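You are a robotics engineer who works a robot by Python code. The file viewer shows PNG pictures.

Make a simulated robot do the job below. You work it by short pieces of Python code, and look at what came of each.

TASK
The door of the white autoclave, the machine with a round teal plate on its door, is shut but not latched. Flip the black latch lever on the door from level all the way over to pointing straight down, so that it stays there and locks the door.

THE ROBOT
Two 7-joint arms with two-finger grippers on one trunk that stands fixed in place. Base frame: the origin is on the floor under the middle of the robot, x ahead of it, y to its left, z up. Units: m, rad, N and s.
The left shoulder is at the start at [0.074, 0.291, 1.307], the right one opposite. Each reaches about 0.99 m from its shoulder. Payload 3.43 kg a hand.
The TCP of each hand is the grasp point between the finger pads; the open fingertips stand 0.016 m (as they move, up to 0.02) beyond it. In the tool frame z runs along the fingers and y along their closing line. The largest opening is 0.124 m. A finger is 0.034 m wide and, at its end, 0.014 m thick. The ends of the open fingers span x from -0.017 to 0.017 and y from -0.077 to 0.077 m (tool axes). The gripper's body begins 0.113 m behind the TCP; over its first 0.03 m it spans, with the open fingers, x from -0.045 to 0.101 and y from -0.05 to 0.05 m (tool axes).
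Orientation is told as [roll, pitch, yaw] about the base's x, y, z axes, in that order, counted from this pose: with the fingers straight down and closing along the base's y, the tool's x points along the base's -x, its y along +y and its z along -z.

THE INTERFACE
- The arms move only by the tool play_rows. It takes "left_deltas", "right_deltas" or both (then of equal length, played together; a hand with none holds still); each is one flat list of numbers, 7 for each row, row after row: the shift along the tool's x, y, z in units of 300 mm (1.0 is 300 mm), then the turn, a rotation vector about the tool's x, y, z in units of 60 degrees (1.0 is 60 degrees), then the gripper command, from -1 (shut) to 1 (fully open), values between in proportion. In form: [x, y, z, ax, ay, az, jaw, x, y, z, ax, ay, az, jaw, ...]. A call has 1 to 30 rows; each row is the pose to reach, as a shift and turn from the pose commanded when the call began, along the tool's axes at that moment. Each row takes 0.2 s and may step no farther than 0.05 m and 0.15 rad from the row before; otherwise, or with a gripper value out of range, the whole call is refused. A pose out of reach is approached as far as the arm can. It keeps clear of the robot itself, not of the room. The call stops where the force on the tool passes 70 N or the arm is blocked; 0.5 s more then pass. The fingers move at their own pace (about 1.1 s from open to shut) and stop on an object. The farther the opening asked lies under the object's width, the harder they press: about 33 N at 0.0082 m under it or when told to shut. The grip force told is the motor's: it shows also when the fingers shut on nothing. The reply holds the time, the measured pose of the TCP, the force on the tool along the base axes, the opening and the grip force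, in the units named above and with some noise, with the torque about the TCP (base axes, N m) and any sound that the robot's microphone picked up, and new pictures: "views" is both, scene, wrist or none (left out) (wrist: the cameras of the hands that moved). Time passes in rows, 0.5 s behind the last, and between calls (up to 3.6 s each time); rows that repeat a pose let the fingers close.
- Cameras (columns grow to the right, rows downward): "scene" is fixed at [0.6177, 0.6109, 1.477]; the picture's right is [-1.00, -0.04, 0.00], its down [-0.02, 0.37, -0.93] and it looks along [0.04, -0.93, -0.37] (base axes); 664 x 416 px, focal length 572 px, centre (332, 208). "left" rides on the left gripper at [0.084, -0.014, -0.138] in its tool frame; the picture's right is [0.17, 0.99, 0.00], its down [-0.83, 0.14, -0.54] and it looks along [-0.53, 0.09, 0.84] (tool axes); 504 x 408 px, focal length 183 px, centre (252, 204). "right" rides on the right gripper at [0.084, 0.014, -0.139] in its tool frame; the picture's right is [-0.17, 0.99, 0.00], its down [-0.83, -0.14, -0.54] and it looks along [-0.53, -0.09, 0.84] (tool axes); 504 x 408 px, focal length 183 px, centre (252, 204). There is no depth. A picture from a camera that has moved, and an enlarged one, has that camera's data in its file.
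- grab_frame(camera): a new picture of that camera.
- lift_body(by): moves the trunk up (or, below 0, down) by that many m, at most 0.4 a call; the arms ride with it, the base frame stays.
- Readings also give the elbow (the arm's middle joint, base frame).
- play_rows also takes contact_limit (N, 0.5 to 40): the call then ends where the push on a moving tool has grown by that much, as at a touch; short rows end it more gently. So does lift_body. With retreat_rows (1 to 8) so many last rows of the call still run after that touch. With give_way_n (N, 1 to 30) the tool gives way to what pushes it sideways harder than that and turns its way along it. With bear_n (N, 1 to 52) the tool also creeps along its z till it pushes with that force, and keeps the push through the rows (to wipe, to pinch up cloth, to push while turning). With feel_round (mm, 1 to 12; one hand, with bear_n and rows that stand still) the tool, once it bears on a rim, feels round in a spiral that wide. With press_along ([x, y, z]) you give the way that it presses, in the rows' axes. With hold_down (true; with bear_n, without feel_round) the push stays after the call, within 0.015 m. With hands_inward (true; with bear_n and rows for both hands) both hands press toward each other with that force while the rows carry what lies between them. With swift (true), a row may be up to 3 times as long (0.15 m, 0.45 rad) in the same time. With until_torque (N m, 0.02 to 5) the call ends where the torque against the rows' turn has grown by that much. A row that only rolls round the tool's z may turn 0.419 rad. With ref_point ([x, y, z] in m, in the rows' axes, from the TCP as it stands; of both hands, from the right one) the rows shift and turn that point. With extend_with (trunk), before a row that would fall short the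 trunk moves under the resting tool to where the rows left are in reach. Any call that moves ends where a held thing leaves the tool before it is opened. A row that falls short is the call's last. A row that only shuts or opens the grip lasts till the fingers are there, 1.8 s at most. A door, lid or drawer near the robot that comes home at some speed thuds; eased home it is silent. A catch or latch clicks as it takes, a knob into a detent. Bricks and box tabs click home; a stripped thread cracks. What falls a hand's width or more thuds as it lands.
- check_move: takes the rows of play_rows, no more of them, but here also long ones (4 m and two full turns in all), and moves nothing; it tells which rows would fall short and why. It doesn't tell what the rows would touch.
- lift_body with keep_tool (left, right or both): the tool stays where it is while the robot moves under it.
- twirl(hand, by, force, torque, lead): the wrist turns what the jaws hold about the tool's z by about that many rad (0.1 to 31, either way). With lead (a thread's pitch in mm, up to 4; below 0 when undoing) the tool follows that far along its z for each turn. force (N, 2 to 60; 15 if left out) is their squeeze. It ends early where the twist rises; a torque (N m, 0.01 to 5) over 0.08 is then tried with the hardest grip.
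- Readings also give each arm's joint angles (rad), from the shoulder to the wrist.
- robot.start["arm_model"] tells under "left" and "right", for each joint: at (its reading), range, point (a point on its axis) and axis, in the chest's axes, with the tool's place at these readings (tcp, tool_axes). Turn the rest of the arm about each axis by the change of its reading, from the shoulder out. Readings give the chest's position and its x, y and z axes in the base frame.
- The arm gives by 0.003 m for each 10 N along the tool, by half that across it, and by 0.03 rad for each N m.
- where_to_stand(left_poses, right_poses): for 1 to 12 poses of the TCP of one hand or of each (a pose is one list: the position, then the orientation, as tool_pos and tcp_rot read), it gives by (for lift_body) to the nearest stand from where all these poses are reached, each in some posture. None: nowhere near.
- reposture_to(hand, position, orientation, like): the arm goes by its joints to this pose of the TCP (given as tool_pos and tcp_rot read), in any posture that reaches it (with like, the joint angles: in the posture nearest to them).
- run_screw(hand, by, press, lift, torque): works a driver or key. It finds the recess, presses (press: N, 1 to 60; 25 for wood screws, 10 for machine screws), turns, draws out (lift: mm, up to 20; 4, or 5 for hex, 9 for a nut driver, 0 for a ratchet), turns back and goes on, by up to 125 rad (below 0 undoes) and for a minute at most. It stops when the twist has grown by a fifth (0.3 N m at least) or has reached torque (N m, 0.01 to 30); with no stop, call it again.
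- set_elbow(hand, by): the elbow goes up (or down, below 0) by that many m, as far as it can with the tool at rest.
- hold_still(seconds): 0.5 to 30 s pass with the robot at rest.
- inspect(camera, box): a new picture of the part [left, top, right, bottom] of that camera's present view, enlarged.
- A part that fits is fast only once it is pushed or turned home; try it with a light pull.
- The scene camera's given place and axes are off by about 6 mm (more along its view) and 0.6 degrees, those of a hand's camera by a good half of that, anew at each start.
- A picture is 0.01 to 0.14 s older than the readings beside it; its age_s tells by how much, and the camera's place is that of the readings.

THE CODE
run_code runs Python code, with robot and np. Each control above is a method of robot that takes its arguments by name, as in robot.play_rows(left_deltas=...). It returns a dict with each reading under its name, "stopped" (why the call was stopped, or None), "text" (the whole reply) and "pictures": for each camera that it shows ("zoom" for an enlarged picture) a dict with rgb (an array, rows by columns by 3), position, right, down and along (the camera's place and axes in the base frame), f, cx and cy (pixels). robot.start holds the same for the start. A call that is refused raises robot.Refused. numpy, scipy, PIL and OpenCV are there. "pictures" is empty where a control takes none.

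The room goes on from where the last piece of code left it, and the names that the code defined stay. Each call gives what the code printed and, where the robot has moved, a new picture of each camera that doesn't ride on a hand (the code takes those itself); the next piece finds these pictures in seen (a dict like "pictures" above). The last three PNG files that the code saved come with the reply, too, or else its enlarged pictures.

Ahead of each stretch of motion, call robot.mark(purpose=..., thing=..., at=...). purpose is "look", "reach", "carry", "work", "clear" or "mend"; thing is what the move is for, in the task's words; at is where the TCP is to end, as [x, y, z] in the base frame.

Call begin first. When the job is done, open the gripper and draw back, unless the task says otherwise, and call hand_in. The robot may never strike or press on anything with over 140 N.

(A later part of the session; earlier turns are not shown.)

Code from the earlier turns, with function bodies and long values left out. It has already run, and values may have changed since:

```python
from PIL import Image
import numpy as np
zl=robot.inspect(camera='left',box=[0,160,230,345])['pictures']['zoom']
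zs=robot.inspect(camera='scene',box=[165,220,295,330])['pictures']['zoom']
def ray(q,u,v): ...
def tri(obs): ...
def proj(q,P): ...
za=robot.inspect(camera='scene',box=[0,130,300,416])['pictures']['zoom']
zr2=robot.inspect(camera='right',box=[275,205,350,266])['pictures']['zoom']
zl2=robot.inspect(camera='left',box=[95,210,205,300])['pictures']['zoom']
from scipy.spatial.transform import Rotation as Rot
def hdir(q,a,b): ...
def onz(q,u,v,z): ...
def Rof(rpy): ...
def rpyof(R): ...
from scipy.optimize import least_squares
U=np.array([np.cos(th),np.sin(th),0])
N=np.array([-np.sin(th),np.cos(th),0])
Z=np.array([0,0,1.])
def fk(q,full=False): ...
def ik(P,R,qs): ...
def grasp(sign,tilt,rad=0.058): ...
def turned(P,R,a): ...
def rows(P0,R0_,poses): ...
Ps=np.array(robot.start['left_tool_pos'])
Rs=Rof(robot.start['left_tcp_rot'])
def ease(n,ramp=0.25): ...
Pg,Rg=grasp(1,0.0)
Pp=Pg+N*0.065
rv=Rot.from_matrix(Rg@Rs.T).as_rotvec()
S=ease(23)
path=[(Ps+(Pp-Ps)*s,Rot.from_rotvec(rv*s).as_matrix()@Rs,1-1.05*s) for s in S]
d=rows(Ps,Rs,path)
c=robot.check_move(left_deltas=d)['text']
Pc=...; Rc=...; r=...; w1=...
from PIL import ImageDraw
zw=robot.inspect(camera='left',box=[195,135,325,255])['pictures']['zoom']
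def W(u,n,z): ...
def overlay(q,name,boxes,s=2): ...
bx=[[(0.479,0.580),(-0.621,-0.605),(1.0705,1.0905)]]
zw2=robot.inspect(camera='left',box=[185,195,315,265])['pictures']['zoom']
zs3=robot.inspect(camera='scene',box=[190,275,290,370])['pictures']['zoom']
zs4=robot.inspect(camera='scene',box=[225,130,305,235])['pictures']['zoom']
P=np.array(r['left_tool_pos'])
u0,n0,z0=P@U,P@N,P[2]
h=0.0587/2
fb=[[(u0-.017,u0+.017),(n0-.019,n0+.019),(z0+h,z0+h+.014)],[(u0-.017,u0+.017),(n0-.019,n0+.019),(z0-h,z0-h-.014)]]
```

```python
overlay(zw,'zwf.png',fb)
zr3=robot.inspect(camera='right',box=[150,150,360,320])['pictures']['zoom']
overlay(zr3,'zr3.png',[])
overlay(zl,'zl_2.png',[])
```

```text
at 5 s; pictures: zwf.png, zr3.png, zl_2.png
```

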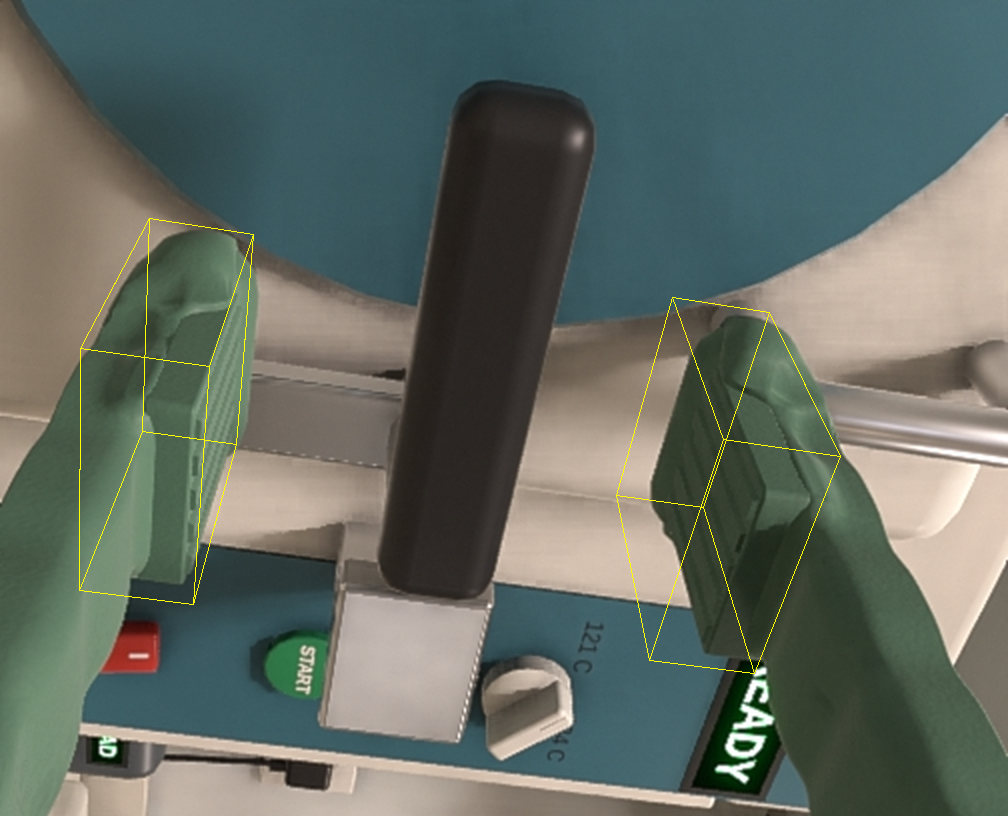

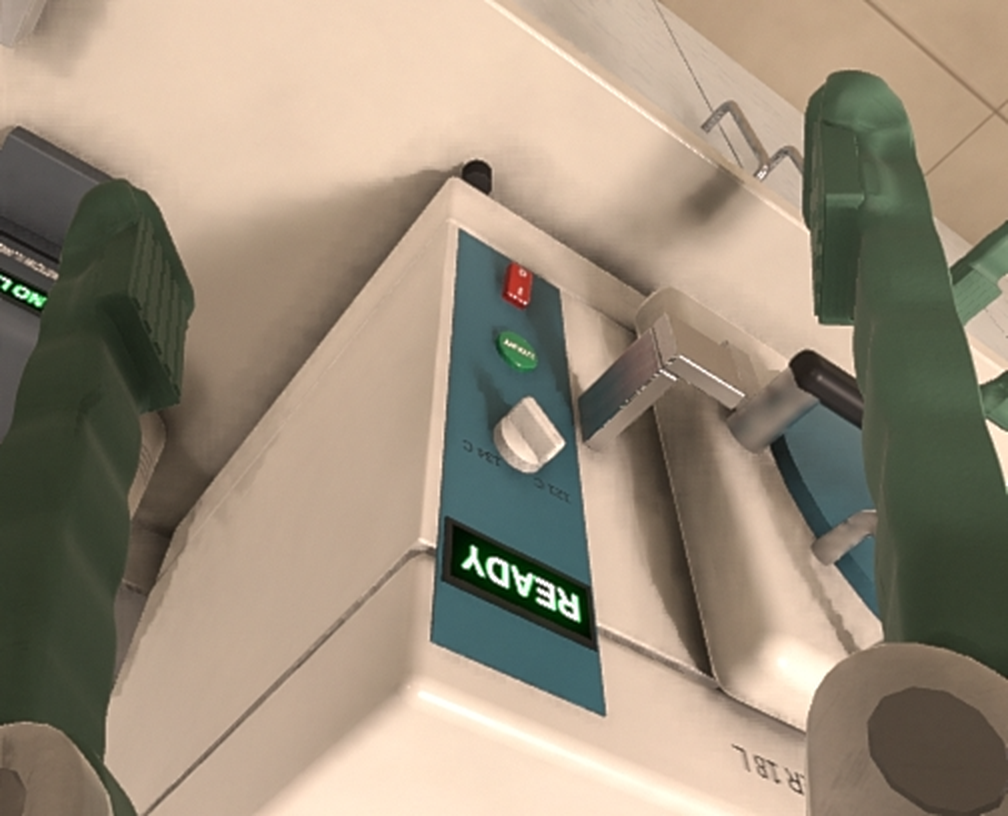

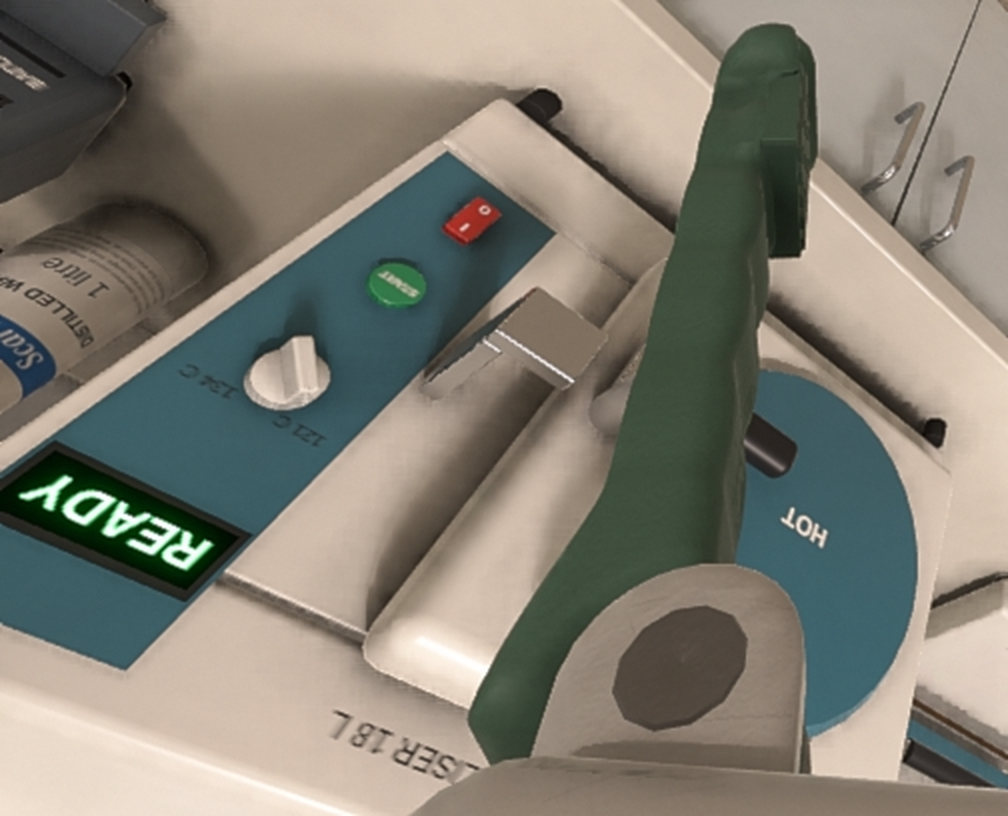

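```python
cam={'zs':(zs,0),'zs3':(zs3,0),'zs4':(zs4,0),'za':(za,0),'zl':(zl,1),'zl2':(zl2,1),'zw':(zw,1),'zw2':(zw2,1),'w1':(w1,1),'zr2':(zr2,2),'zr3':(zr3,2)}
def corr(q,e):
    A=np.c_[q['right'],q['down'],q['along']];B=A@Rot.from_rotvec(e[3:]).as_matrix()
    o=dict(q);o['position']=q['position']+A@e[:3];o['right'],o['down'],o['along']=B.T;return o
init=dict(th=np.pi/4,upL=.407,upR=.327,np=-.707,zpB=.96,zpT=1.243,ukL=.457,ukR=.413,nk=-.635,zkB=1.062,zkT=1.098,
 uI=.367,nI=-.70,zI=1.005,uS=.367,nS=-.70,zS=1.07,uH=.628,nH=-.651,zH=1.08,uD=.33,nD=-.705,zD=1.19,a=.013,h=.031,b=-.019,
 ut=.574,ur=.485,nl=-.613,zl=1.085,us=.49,ns=-.66)
obs=[(('upR','np','zpB'),{'zs':(1103,565),'zr3':(458,228),'zl':(444,151)}),
(('upL','np','zpB'),{'zs':(824,681),'zr3':(560,291),'zl':(555,231)}),
(('upL','np','zpT'),{'zs4':(484,141),'zr3':(606,716),'zl':(126,670)}),
(('upR','np','zpT'),{'zs4':(812,72),'zr3':(431,641)}),
(('ukL','nk','zkT'),{'zs':(798,312),'zr2':(407,368),'zl2':(332,331),'zw2':(565,362)}),
(('ukR','nk','zkT'),{'zs':(982,246),'zr2':(224,255),'zl2':(176,226),'zw2':(530,517)}),
(('ukR','nk','zkB'),{'zs':(989,399),'zr2':(190,136),'zl2':(254,135),'zw2':(376,498)}),
(('ukL','nk','zkB'),{'zs':(805,469),'zl2':(401,236),'zw2':(396,343)}),
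(('uI','nI','zI'),{'zs':(981,460),'zr3':(521,291),'zl':(465,228),'zw2':(165,419)}),
(('uS','nS','zS'),{'zr3':(518,349),'zl':(397,286),'zw2':(355,435)}),
(('uH','nH','zH'),{'za':(383,520),'zl2':(808,632),'w1':(543,194)}),
(('uD','nD','zD'),{'zs4':(815,340),'zr3':(447,518),'zl':(54,441),'zw2':(783,574)}),
(('ut','nl','zl'),{'zs':(308,645),'zl2':(757,485),'zw':(523,125)}),
(('ur','nl','zl'),{'zs':(750,480),'zr2':(580,297),'zw':(437,565)}),
]
Pm=np.array(r['left_tool_pos']);Rm=Rof(r['left_tcp_rot'])
pad=[((1,-1),{'zw2':(222,130),'zs3':(553,708)}),((-1,-1),{'zw2':(216,335),'zs3':(697,638)}),((1,1),{'zw2':(880,230),'zs3':(526,310)}),((-1,1),{'zw2':(814,416)})]
keys=list(init)
sig=np.r_[[.005,.005,.009],[np.radians(.5)]*3,[.003]*3,[np.radians(.3)]*3,[.003]*3,[np.radians(.3)]*3]
def res(x):
    E=x[:18].reshape(3,6);p=dict(zip(keys,x[18:]));t=p['th']
    u=np.array([np.cos(t),np.sin(t),0]);n=np.array([-np.sin(t),np.cos(t),0])
    C={k:corr(q,E[i]) for k,(q,i) in cam.items()};out=[]
    for (a,b,c),o in obs:
        P=u*p[a]+n*p[b]+Z*p[c]
        for k,uv in o.items(): out+=list((proj(C[k],P)-np.array(uv)/2)/C[k]['f']/(0.001 if cam[k][1]==0 else 0.003)/(2 if b=='nl' else 1))
    for (sx,sy),o in pad:
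        P=Pm+Rm@np.array([sx*p['a'],sy*p['h'],p['b']])
        for k,uv in o.items(): out+=list((proj(C[k],P)-np.array(uv)/2)/C[k]['f']/(0.001 if cam[k][1]==0 else 0.003))
    return np.r_[out,x[:18]/sig]
s=least_squares(res,np.r_[np.zeros(18),list(init.values())],x_scale=0.01)
E=s.x[:18].reshape(3,6);p=dict(zip(keys,s.x[18:]));print(E,s.cost,len(s.fun));print({k:round(v,4) for k,v in p.items()},np.degrees(p['th']))
th=p['th'];U=np.array([np.cos(th),np.sin(th),0]); N=np.array([-np.sin(th),np.cos(th),0])
C={k:corr(q,E[i]) for k,(q,i) in cam.items()}
sb=tri([(C['zs'],289,196),(C['zr2'],420/2,462/2),(C['zl2'],410/2,392/2)]);print(sb,sb[0]@U,sb[0]@N)
print('tcp',Pm@U,Pm@N,Pm[2])
bx=[[(p['ur']-.006,p['ut']+.006),(p['nl']-.008,p['nl']+.008),(p['zl']-.011,p['zl']+.011)],[(sb[0]@U-.012,sb[0]@U+.012),(sb[0]@N,p['nl']-.008),(p['zl']-.012,p['zl']+.012)]]
for k in('zw','zs','zr2'):overlay(C[k],k+'.png',bx)
```

```text
[[ 0.0006 -0.0013  0.0034  0.0078  0.0019 -0.0034]
 [-0.0024 -0.0001  0.0013 -0.0051  0.0005 -0.0005]
 [ 0.0015 -0.0015 -0.0008  0.0017 -0.0005 -0.0025]] 7.406335315077215 124
{'th': np.float64(0.7813), 'upL': np.float64(0.4076), 'upR': np.float64(0.3297), 'np': np.float64(-0.7011), 'zpB': np.float64(0.9697), 'zpT': np.float64(1.2487), 'ukL': np.float64(0.4567), 'ukR': np.float64(0.4131), 'nk': np.float64(-0.6288), 'zkB': np.float64(1.0705), 'zkT': np.float64(1.1043), 'uI': np.float64(0.3696), 'nI': np.float64(-0.6923), 'zI': np.float64(1.0145), 'uS': np.float64(0.369), 'nS': np.float64(-0.6963), 'zS': np.float64(1.0649), 'uH': np.float64(0.6265), 'nH': np.float64(-0.6427), 'zH': np.float64(1.0889), 'uD': np.float64(0.3324), 'nD': np.float64(-0.6992), 'zD': np.float64(1.1944), 'a': np.float64(0.0124), 'h': np.float64(0.0325), 'b': np.float64(-0.0224), 'ut': np.float64(0.5732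), 'ur': np.float64(0.4833), 'nl': np.float64(-0.6069), 'zl': np.float64(1.0877), 'us': np.float64(46.9445), 'ns': np.float64(-14.6637)} 44.76653518489848
(array([ 0.8079, -0.1196,  1.0882]), array([0.0014, 0.001 , 0.0007])) 0.4894074235874995 -0.6538356276319293
tcp 0.5496756888685874 -0.5470453153687032 1.0813
at 5 s; pictures: zw.png, zs.png, zr2.png
```

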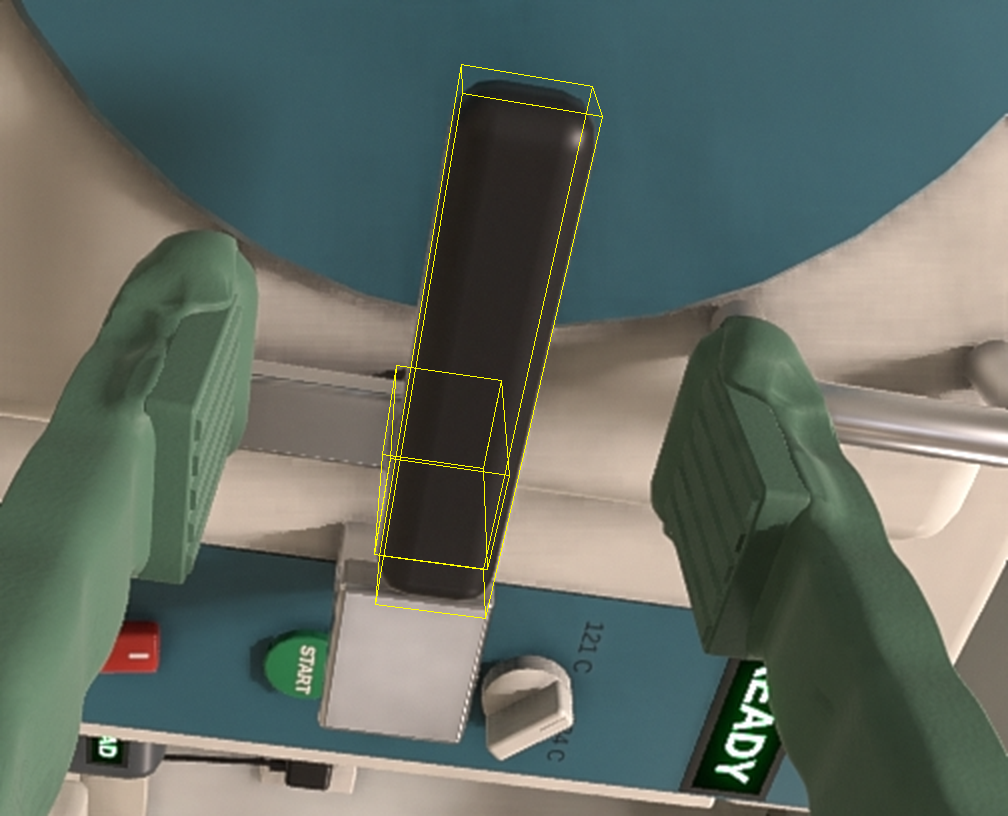

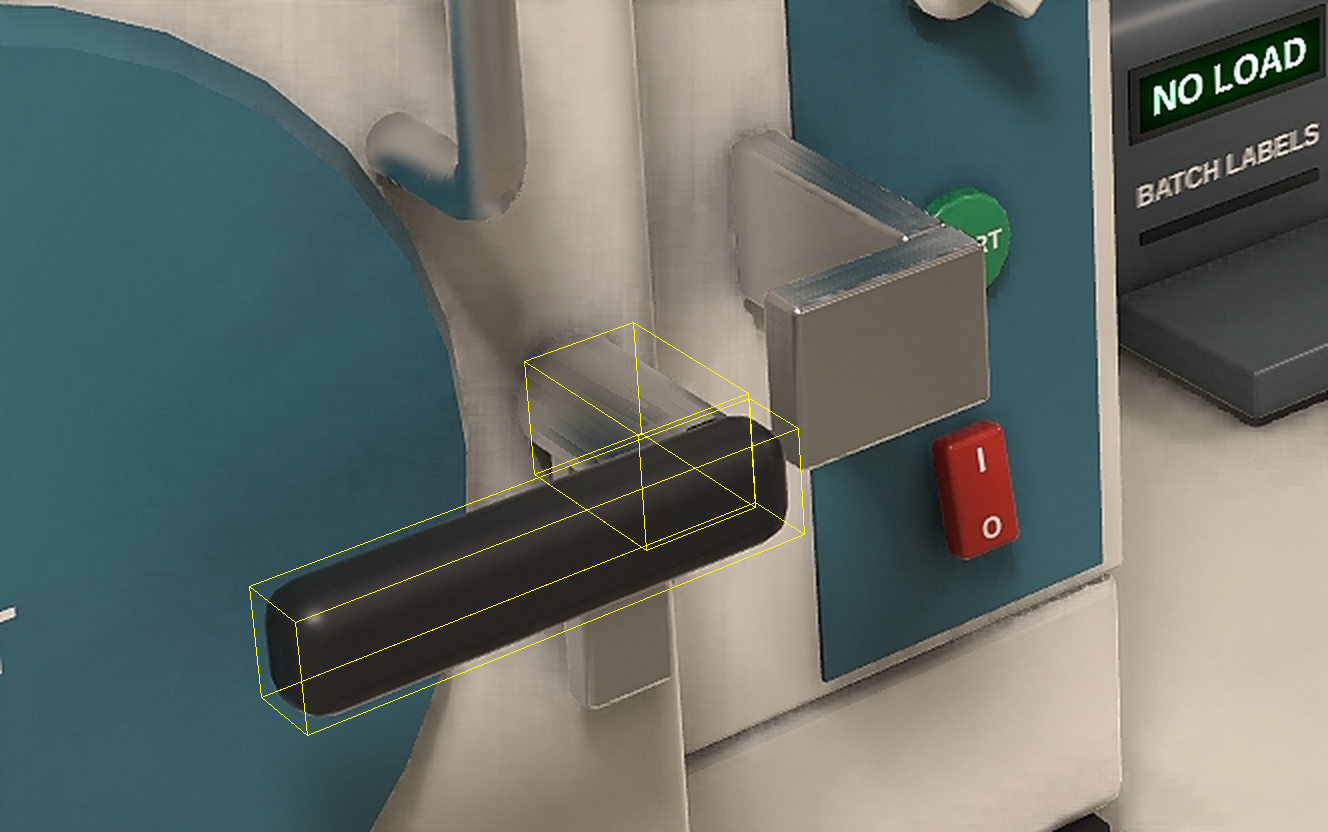

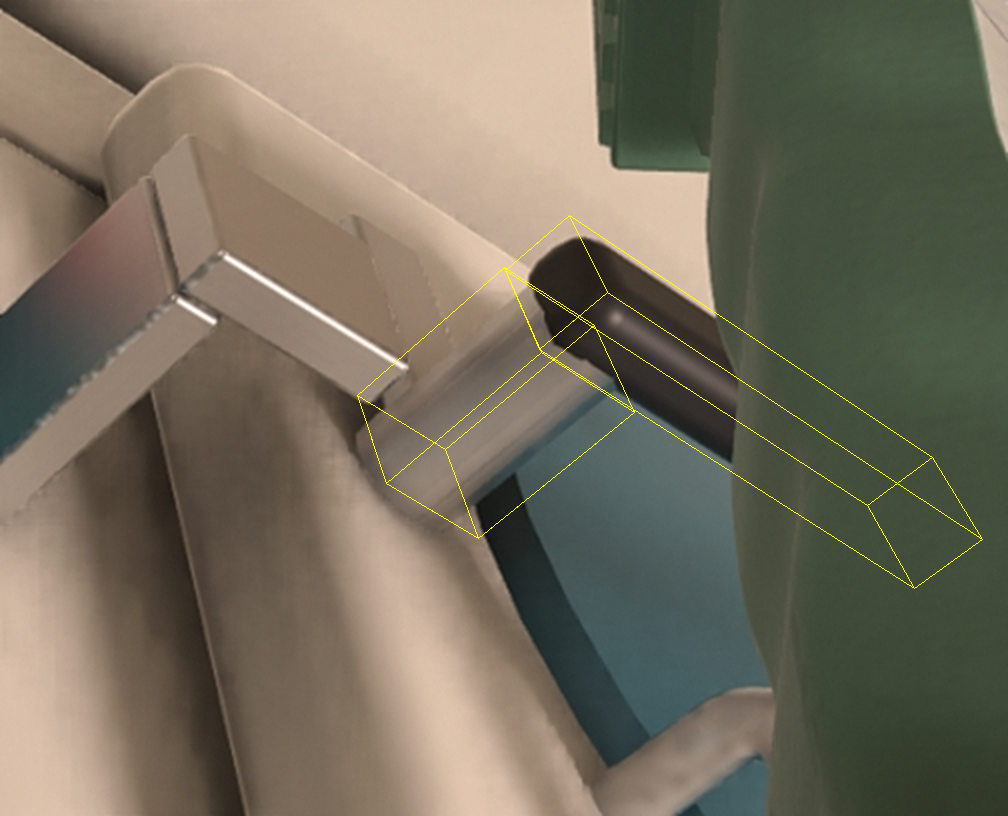

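```python
piv=W(0.490,-0.608,1.088)
Pg,Rg2=grasp(1,0.0,0.060)
Pc=(Pc+Pm)/2
S=ease(5,0.4)
rv=Rot.from_matrix(Rg2@Rc.T).as_rotvec()
path=[(Pc+(Pg-Pc)*s,Rot.from_rotvec(rv*s).as_matrix()@Rc,-0.05-0.2*s) for s in S]+[(Pg,Rg2,-1)]
robot.mark(purpose='reach',thing='black latch lever',at=[float(v) for v in Pg])
r=robot.play_rows(left_deltas=rows(Pc,Rc,path),views='wrist');print(r['text'],Pg)
Pc,Rc=Pg.copy(),Rg2.copy()
overlay(r['pictures']['left'],'w2.png',[])
overlay(robot.inspect(camera='scene',box=[150,220,310,360])['pictures']['zoom'],'s2.png',[])
```

```text
time: 7.8
left_tool_pos: [0.8198, -0.0439, 1.0877]
left_tcp_rot: [1.573, 0.002, -2.362]
left_force: [-0.1, 0.4, -0.3]
left_ft_torque: [0.01, 0.02, -0.04]
left_grip_width: 0.0232
left_grip_force: 32.8
left_joint angles: [1.916, 0.265, -2.155, 1.223, 0.602, -0.23, 0.089]
left_elbow: [0.4485, 0.3668, 1.2415]
right_tool_pos: [0.5477, -0.2181, 1.2936]
right_tcp_rot: [0.001, 0.001, 0.0]
right_force: [0.6, 0.2, -0.6]
right_ft_torque: [0.02, 0.01, 0.03]
right_grip_width: 0.124
right_grip_force: 0.0
right_joint angles: [2.943, 0.347, -2.107, 1.557, -1.461, 0.838, 2.59]
right_elbow: [0.3131, -0.396, 1.5898]
left joints allow a turn about the tool's z of: [3.316, -4.538]
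trunk travel left (down, up): [-0.463, 0.128]
chest position: [0.0558, -0.0004, 1.3153]
chest axes: [[0.8944, 0.0, -0.4472], [0.0, 1.0, 0.0], [0.4472, 0.0, 0.8944]] [ 0.8187 -0.0443  1.088 ]
at 8 s; pictures: scene, w2.png, s2.png
```

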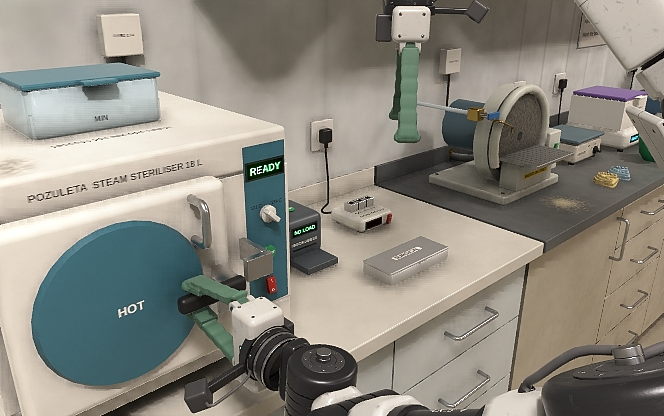

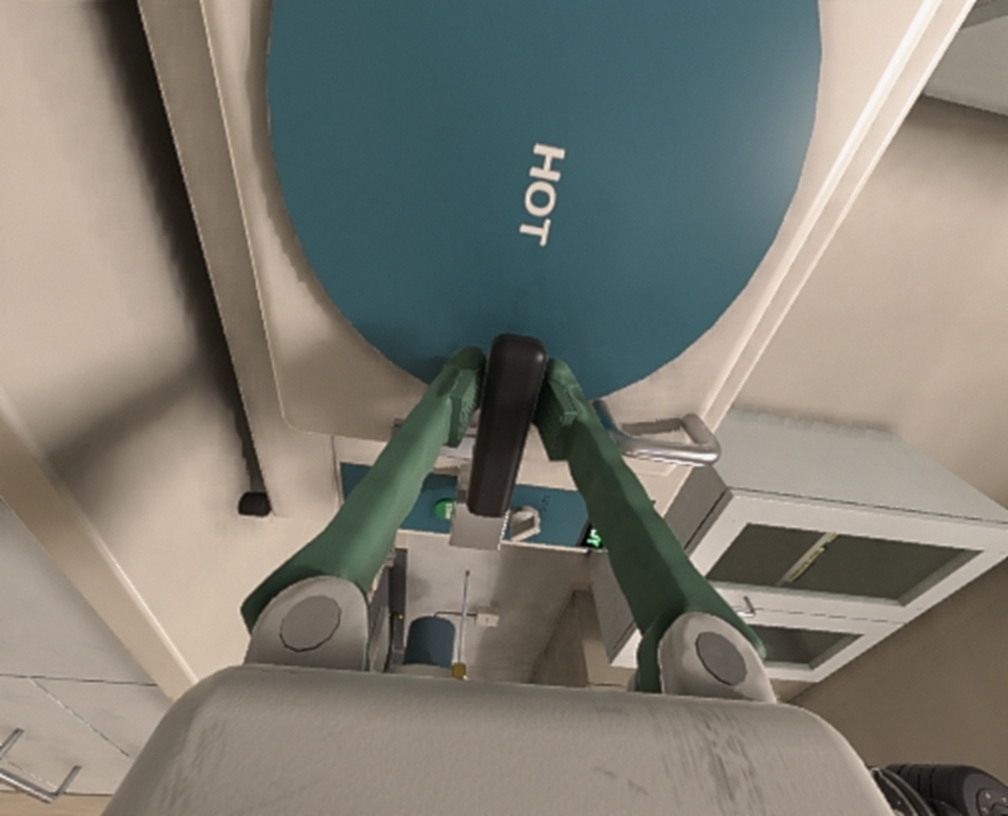

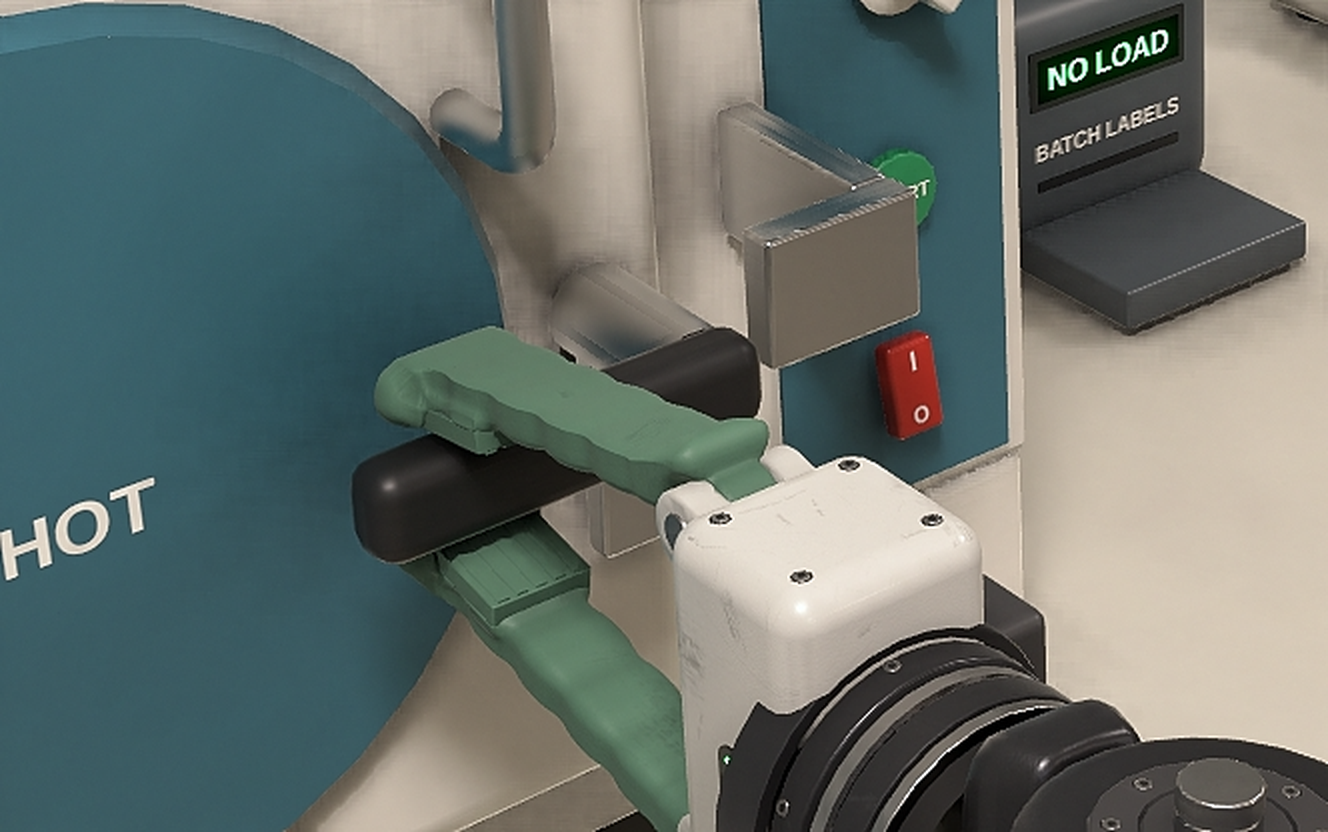

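```python
S=ease(18,0.15)
path=[(*turned(Pg,Rg2,s*np.pi/2),-1) for s in S]
d=rows(Pc,Rc,path)
c=robot.check_move(left_deltas=d)['text'];print(c)
if 'every row' in c:
    robot.mark(purpose='work',thing='black latch lever',at=[float(v) for v in path[-1][0]])
    r=robot.play_rows(left_deltas=d,contact_limit=30,views='wrist');print(r['text'],r['stopped'],path[-1][0])
    Rm=Rof(r['left_tcp_rot']);Pm=np.array(r['left_tool_pos'])
    print('roll',np.degrees(np.arctan2(-Rm[2,0],Rm[:,0]@U)),'arc',np.degrees(np.arctan2(-(Pm-piv)[2],(Pm-piv)@U)))
    f=np.array(r['left_force']);t=np.array(r['left_ft_torque']);print('F unz',f@U,f@N,f[2],'T pivot',(t+np.cross(Pm-piv,f))@N)
    overlay(r['pictures']['left'],'w3.png',[])
    overlay(robot.inspect(camera='scene',box=[150,220,310,360])['pictures']['zoom'],'s3.png',[])
    overlay(robot.inspect(camera='right',box=[265,195,350,266])['pictures']['zoom'],'r3.png',[])
```

```text
every row is in reach
time: 12.2
left_tool_pos: [0.7773, -0.0845, 1.0287]
left_tcp_rot: [1.747, -1.567, -2.534]
left_force: [1.9, 2.4, 0.1]
left_ft_torque: [0.16, 0.01, 0.18]
left_grip_width: 0.0224
left_grip_force: 33.3
left_joint angles: [1.538, 0.269, -1.641, 1.255, 0.41, -0.134, 1.175]
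left_elbow: [0.4104, 0.361, 1.1221]
right_tool_pos: [0.5476, -0.2179, 1.2937]
right_tcp_rot: [0.001, 0.001, 0.0]
right_force: [0.8, 0.3, 0.2]
right_ft_torque: [-0.02, 0.0, 0.04]
right_grip_width: 0.124
right_grip_force: 0.1
right_joint angles: [2.941, 0.347, -2.107, 1.559, -1.459, 0.836, 2.59]
right_elbow: [0.3142, -0.3971, 1.5906]
left joints allow a turn about the tool's z of: [4.712, -2.967]
trunk travel left (down, up): [-0.463, 0.128]
chest position: [0.0568, 0.0005, 1.3173]
chest axes: [[0.8949, -0.0001, -0.4464], [0.0, 1.0, -0.0001], [0.4464, 0.0001, 0.8949]] None [ 0.7761 -0.0866  1.028 ]
roll 89.78576075634523 arc 87.71847526429852
F unz 3.0390932867748 0.365939877958583 0.1 T pivot -0.28602981236935954
at 12 s; pictures: scene, w3.png, s3.png, r3.png
```

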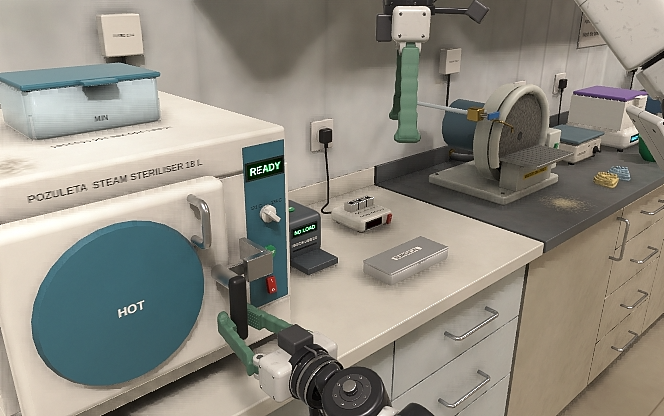

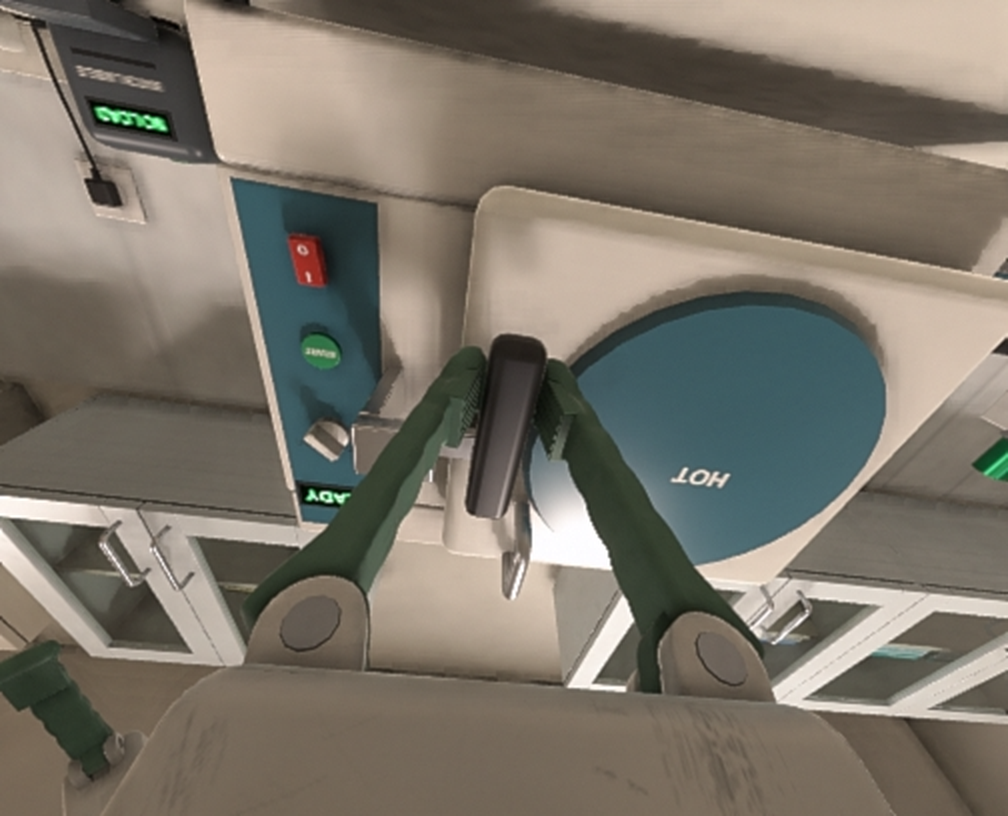

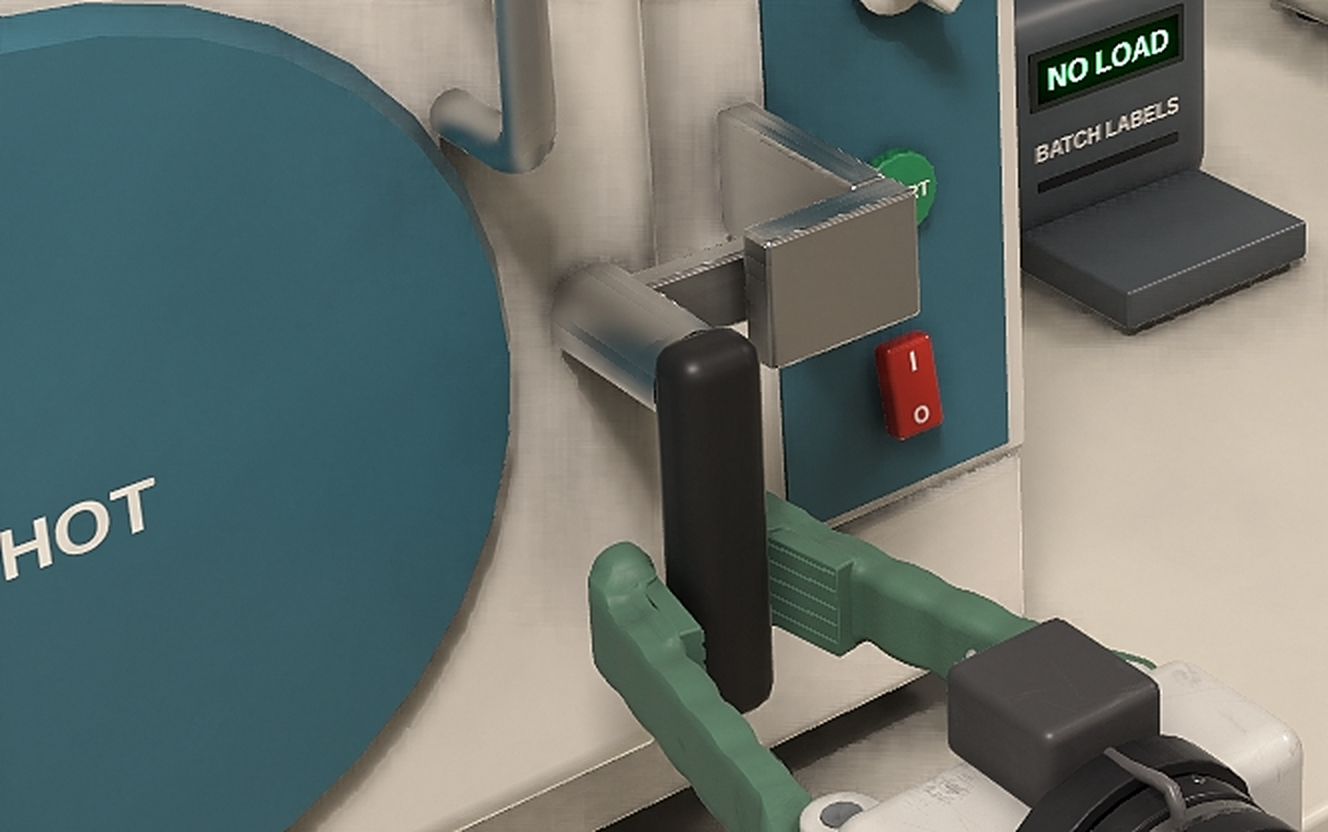

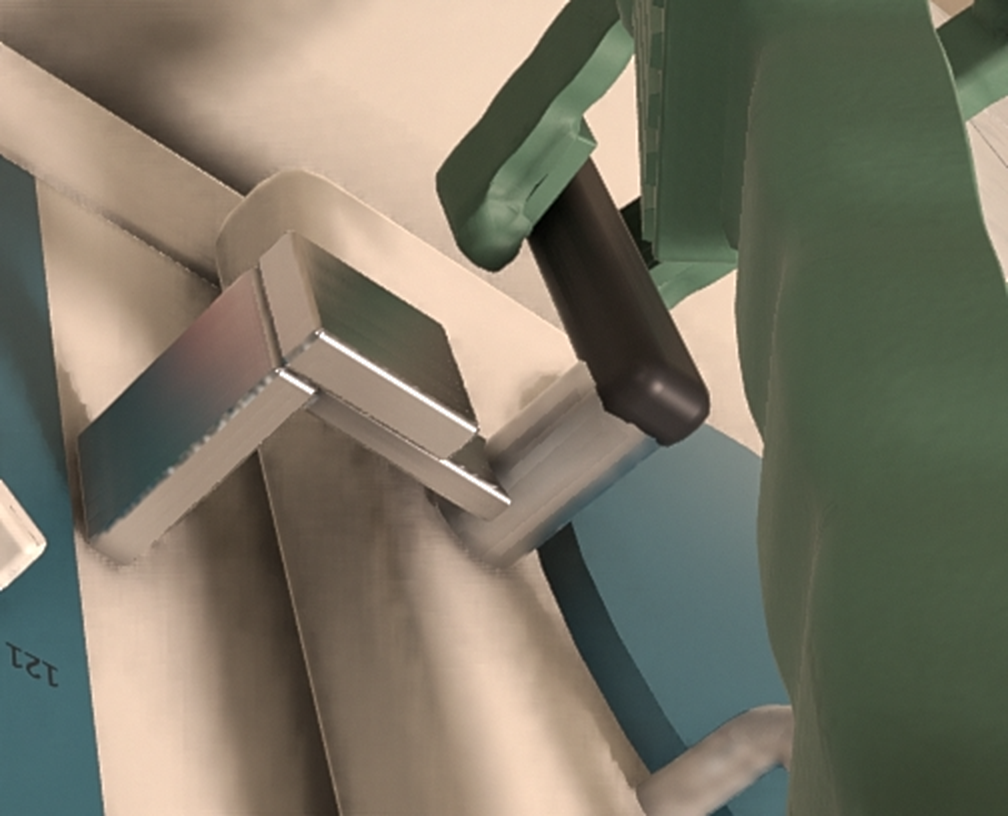

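```python
Pc,Rc=path[-1][0].copy(),path[-1][1].copy()
def lever_angle(name):
    q=corr(robot.inspect(camera='scene',box=[200,268,280,346])['pictures']['zoom'],E[0])
    g=q['rgb'].astype(float)
    overlay(q,name,[[(.479,.501),(-.615,-.599),(1.0,1.099)]])
    return q
q=lever_angle('s4.png')
def edges(q,zs_,side):
    g=q['rgb'].astype(float).max(2);pts=[]
    for z in zs_:
        u,v=proj(q,W(.49,-.607,z));v=int(round(v));u=int(u)
        k=u
        while g[v,k]<75 and abs(k-u)<80:k+=side
        a,b=g[v,k-side],g[v,k];e=k-side+side*(75-a)/(b-a)+.5
        o,dd=ray(q,e,v+.5);P=o+dd*((-.607-o@N)/(dd@N));pts.append((P[2],P@U))
    return np.array(pts)
print(edges(q,np.linspace(1.075,1.005,15),-1).T);print(edges(q,np.linspace(1.085,1.005,17),1).T)
```

```text
[[1.0803 1.0753 1.0703 1.0656 1.0605 1.0557 1.0507 1.0459 1.0411 1.0353
  1.0287 1.0222 1.0172 1.0123 1.006 ]
 [0.5038 0.5039 0.5041 0.5041 0.5042 0.5043 0.5044 0.5046 0.5048 0.5026
  0.4988 0.4953 0.4953 0.4956 0.4929]]
[[1.0794 1.0743 1.0695 1.0644 1.0593 1.0544 1.0491 1.0442 1.0387 1.0335
  1.0285 1.0235 1.019  1.014  1.009  1.0039 0.9989]
 [0.4757 0.4758 0.4759 0.476  0.476  0.4761 0.476  0.4759 0.4755 0.475
  0.4751 0.4752 0.4764 0.4766 0.4768 0.4769 0.4771]]
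at 12 s; pictures: s4.png
```

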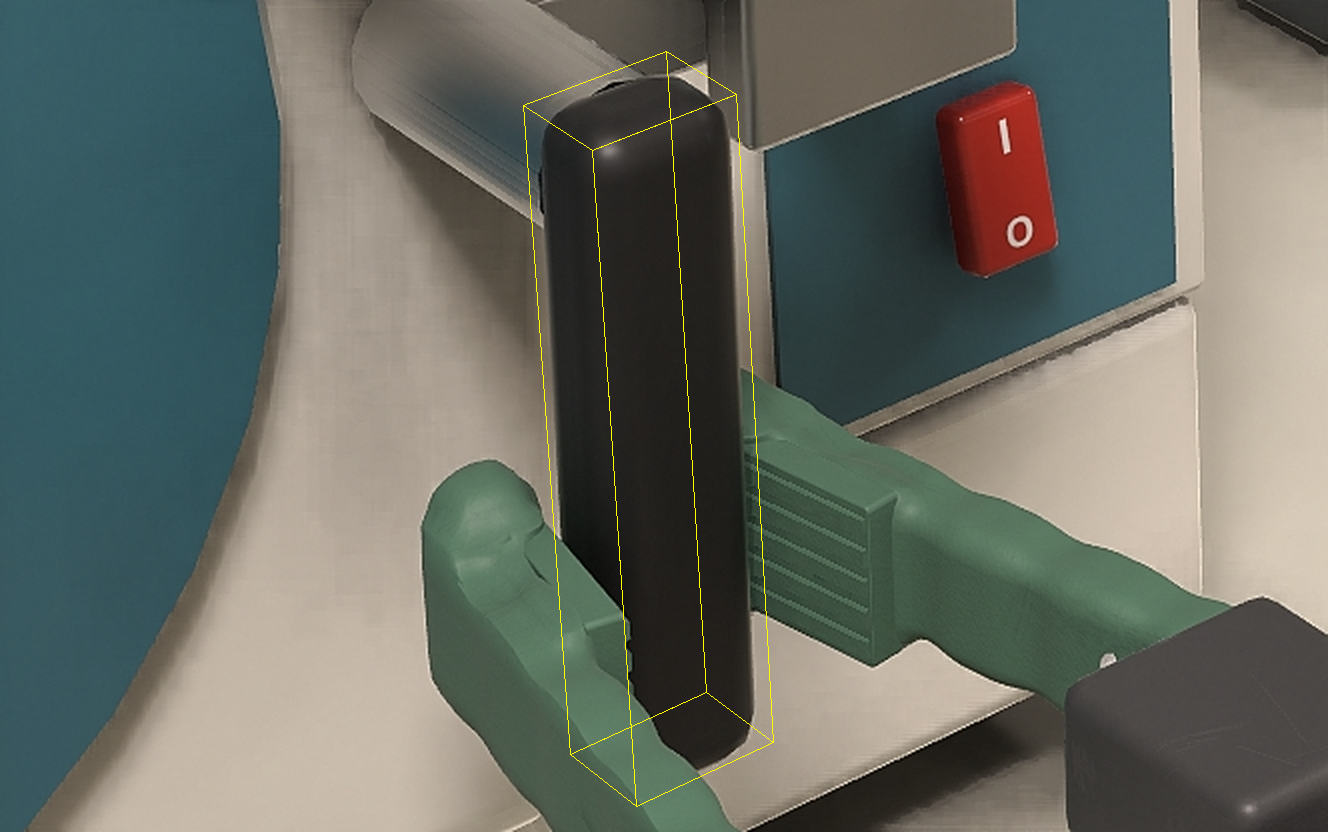

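```python
path=[(*turned(Pg,Rg2,np.radians(a)),-1) for a in (91.2,92.2)]
robot.mark(purpose='work',thing='black latch lever',at=[float(v) for v in path[-1][0]])
r=robot.play_rows(left_deltas=rows(Pc,Rc,path),contact_limit=12);print(r['text'],r['stopped'])
Pc,Rc=path[-1][0].copy(),path[-1][1].copy()
Rm=Rof(r['left_tcp_rot']);Pm=np.array(r['left_tool_pos'])
print('roll',np.degrees(np.arctan2(-Rm[2,0],Rm[:,0]@U)),'arc',np.degrees(np.arctan2(-(Pm-piv)[2],(Pm-piv)@U)))
f=np.array(r['left_force']);t=np.array(r['left_ft_torque']);print('F unz',f@U,f@N,f[2],'T pivot',(t+np.cross(Pm-piv,f))@N)
q=lever_angle('s5.png')
print(edges(q,np.linspace(1.075,1.005,15),-1).T);print(edges(q,np.linspace(1.085,1.005,17),1).T)
```

```text
time: 13.0
left_tool_pos: [0.7759, -0.0857, 1.0288]
left_tcp_rot: [-1.547, -1.558, 0.763]
left_force: [4.0, 2.9, -1.1]
left_ft_torque: [0.47, -0.46, 0.13]
left_grip_width: 0.0224
left_grip_force: 32.5
left_joint angles: [1.532, 0.269, -1.634, 1.26, 0.405, -0.138, 1.183]
left_elbow: [0.4036, 0.3651, 1.1216]
right_tool_pos: [0.5481, -0.2178, 1.2934]
right_tcp_rot: [0.001, 0.001, 0.0]
right_force: [-0.4, -0.1, -0.4]
right_ft_torque: [-0.01, 0.02, -0.02]
right_grip_width: 0.124
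right_grip_force: 0.0
right_joint angles: [2.941, 0.347, -2.107, 1.559, -1.459, 0.836, 2.59]
right_elbow: [0.3142, -0.3971, 1.5906]
left joints allow a turn about the tool's z of: [4.887, -2.967]
trunk travel left (down, up): [-0.463, 0.128]
chest position: [0.0568, 0.0006, 1.3174]
chest axes: [[0.8946, -0.0001, -0.4468], [0.0, 1.0, -0.0002], [0.4468, 0.0002, 0.8946]] None
roll 90.73305245430481 arc 89.49331016224995
F unz 4.882165673030063 -0.7579303009425787 -1.1 T pivot -0.9460233448528408
[[1.0803 1.0752 1.0702 1.0654 1.0603 1.0555 1.0505 1.0456 1.0408 1.035
  1.0284 1.0219 1.0168 1.0118 1.0056]
 [0.5037 0.5038 0.5038 0.5038 0.5037 0.5038 0.5039 0.5039 0.5041 0.5019
  0.498  0.4946 0.4945 0.4944 0.492 ]]
[[1.0794 1.0743 1.0695 1.0643 1.0591 1.0542 1.049  1.044  1.0383 1.0331
  1.0278 1.0225 1.0186 1.0136 1.0086 1.0035 0.9985]
 [0.4757 0.4757 0.4757 0.4757 0.4757 0.4757 0.4757 0.4755 0.4745 0.474
  0.4733 0.4727 0.4755 0.4757 0.4758 0.4758 0.4762]]
at 13 s; pictures: scene, s5.png
```

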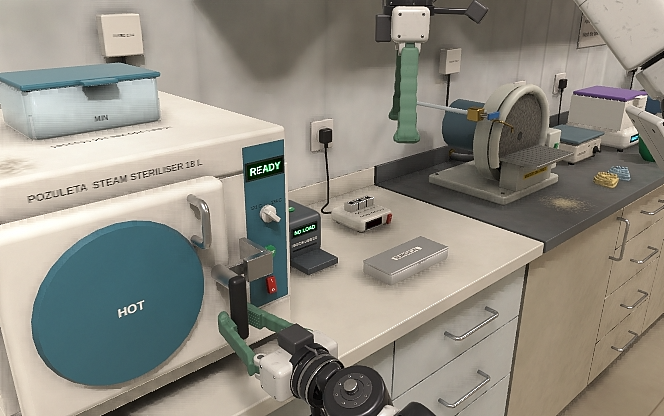

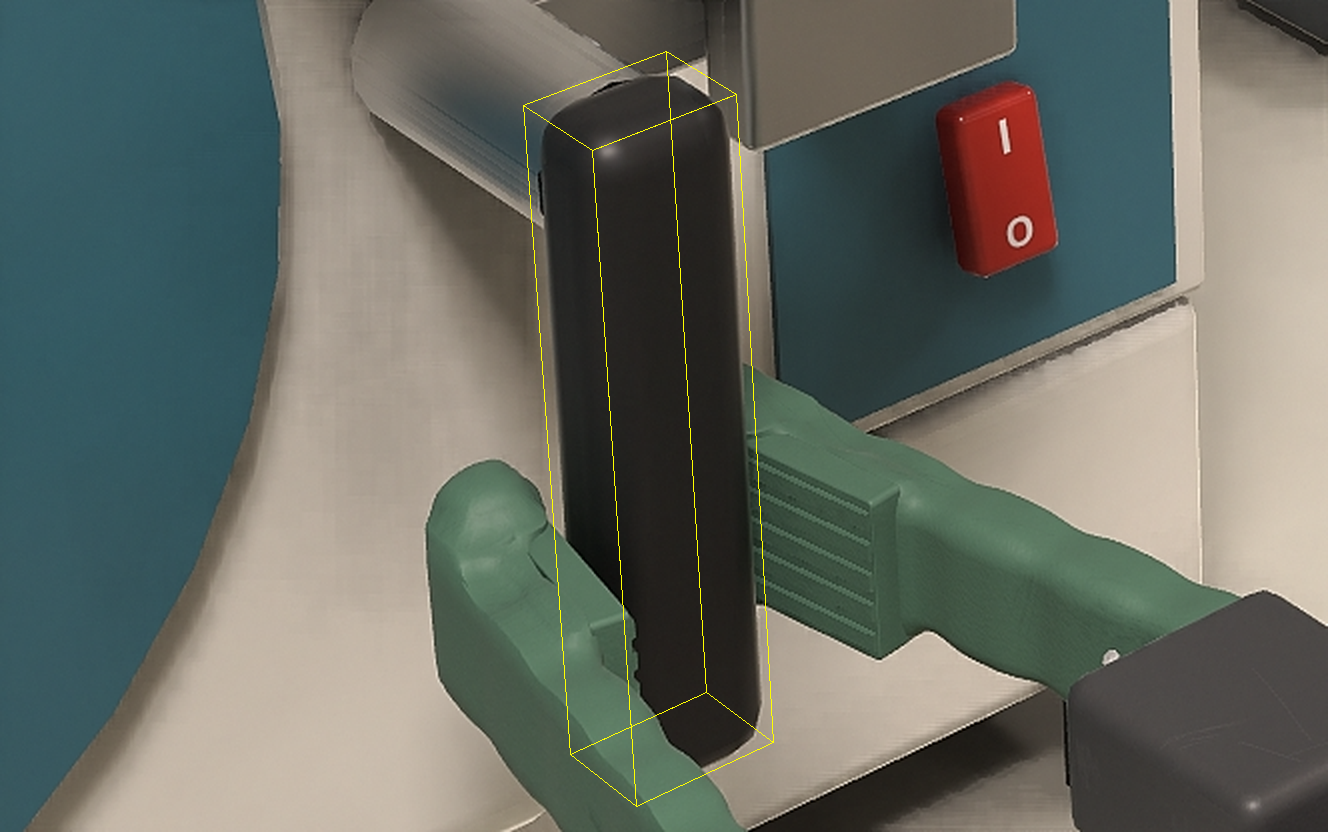

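```python
Pe=Pc+N*0.13+Z*0.02
S=ease(7,0.35)
path=[(Pc,Rc,-0.2)]+[(Pc+N*0.13*s+Z*0.02*s*s,Rc,min(1,-0.2+1.2*s)) for s in S]
d=rows(Pc,Rc,path)
c=robot.check_move(left_deltas=d)['text'];print(c)
if 'every row' in c:
    robot.mark(purpose='clear',thing='black latch lever',at=[float(v) for v in Pe])
    r=robot.play_rows(left_deltas=d,views='wrist');print(r['text'],r['stopped'])
    overlay(r['pictures']['left'],'w6.png',[])
    q=lever_angle('s6.png')
    print(edges(q,np.linspace(1.075,1.005,15),-1).T);print(edges(q,np.linspace(1.085,1.005,17),1).T)
    overlay(robot.inspect(camera='scene',box=[150,170,310,340])['pictures']['zoom'],'s7.png',[])
```

```text
every row is in reach
time: 15.9
left_tool_pos: [0.6829, 0.0056, 1.0489]
left_tcp_rot: [-1.62, -1.537, 0.833]
left_force: [0.5, -0.4, 0.4]
left_ft_torque: [0.0, -0.03, -0.01]
left_grip_width: 0.124
left_grip_force: 0.0
left_joint angles: [1.496, 0.602, -1.667, 1.752, 0.483, -0.26, 1.082]
left_elbow: [0.3597, 0.4818, 1.1296]
right_tool_pos: [0.5476, -0.218, 1.2938]
right_tcp_rot: [0.001, 0.001, 0.0]
right_force: [-0.1, 0.0, -0.6]
right_ft_torque: [-0.02, 0.03, -0.02]
right_grip_width: 0.124
right_grip_force: 0.0
right_joint angles: [2.941, 0.347, -2.107, 1.559, -1.459, 0.836, 2.59]
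right_elbow: [0.3142, -0.3971, 1.5906]
left joints allow a turn about the tool's z of: [4.363, -2.793]
trunk travel left (down, up): [-0.462, 0.128]
chest position: [0.0564, 0.0001, 1.3154]
chest axes: [[0.8949, 0.0001, -0.4463], [-0.0001, 1.0, 0.0], [0.4463, 0.0, 0.8949]] None
[[1.0803 1.0753 1.0702 1.0654 1.0603 1.0555 1.0504 1.0455 1.0407 1.0357
  1.0308 1.0258 1.0209 1.0159 1.0109]
 [0.5038 0.5038 0.5038 0.5038 0.5037 0.5037 0.5037 0.5037 0.5037 0.5037
  0.5036 0.5036 0.5036 0.5036 0.5036]]
[[1.0794 1.0743 1.0695 1.0643 1.0592 1.0543 1.049  1.0441 1.0388 1.0339
  1.0289 1.0238 1.0188 1.0137 1.0086 1.0035 0.9985]
 [0.4757 0.4758 0.4758 0.4758 0.4758 0.4758 0.4758 0.4758 0.4758 0.4759
  0.4759 0.4759 0.4759 0.4758 0.4758 0.4759 0.4762]]
at 16 s; pictures: scene, w6.png, s6.png, s7.png
```

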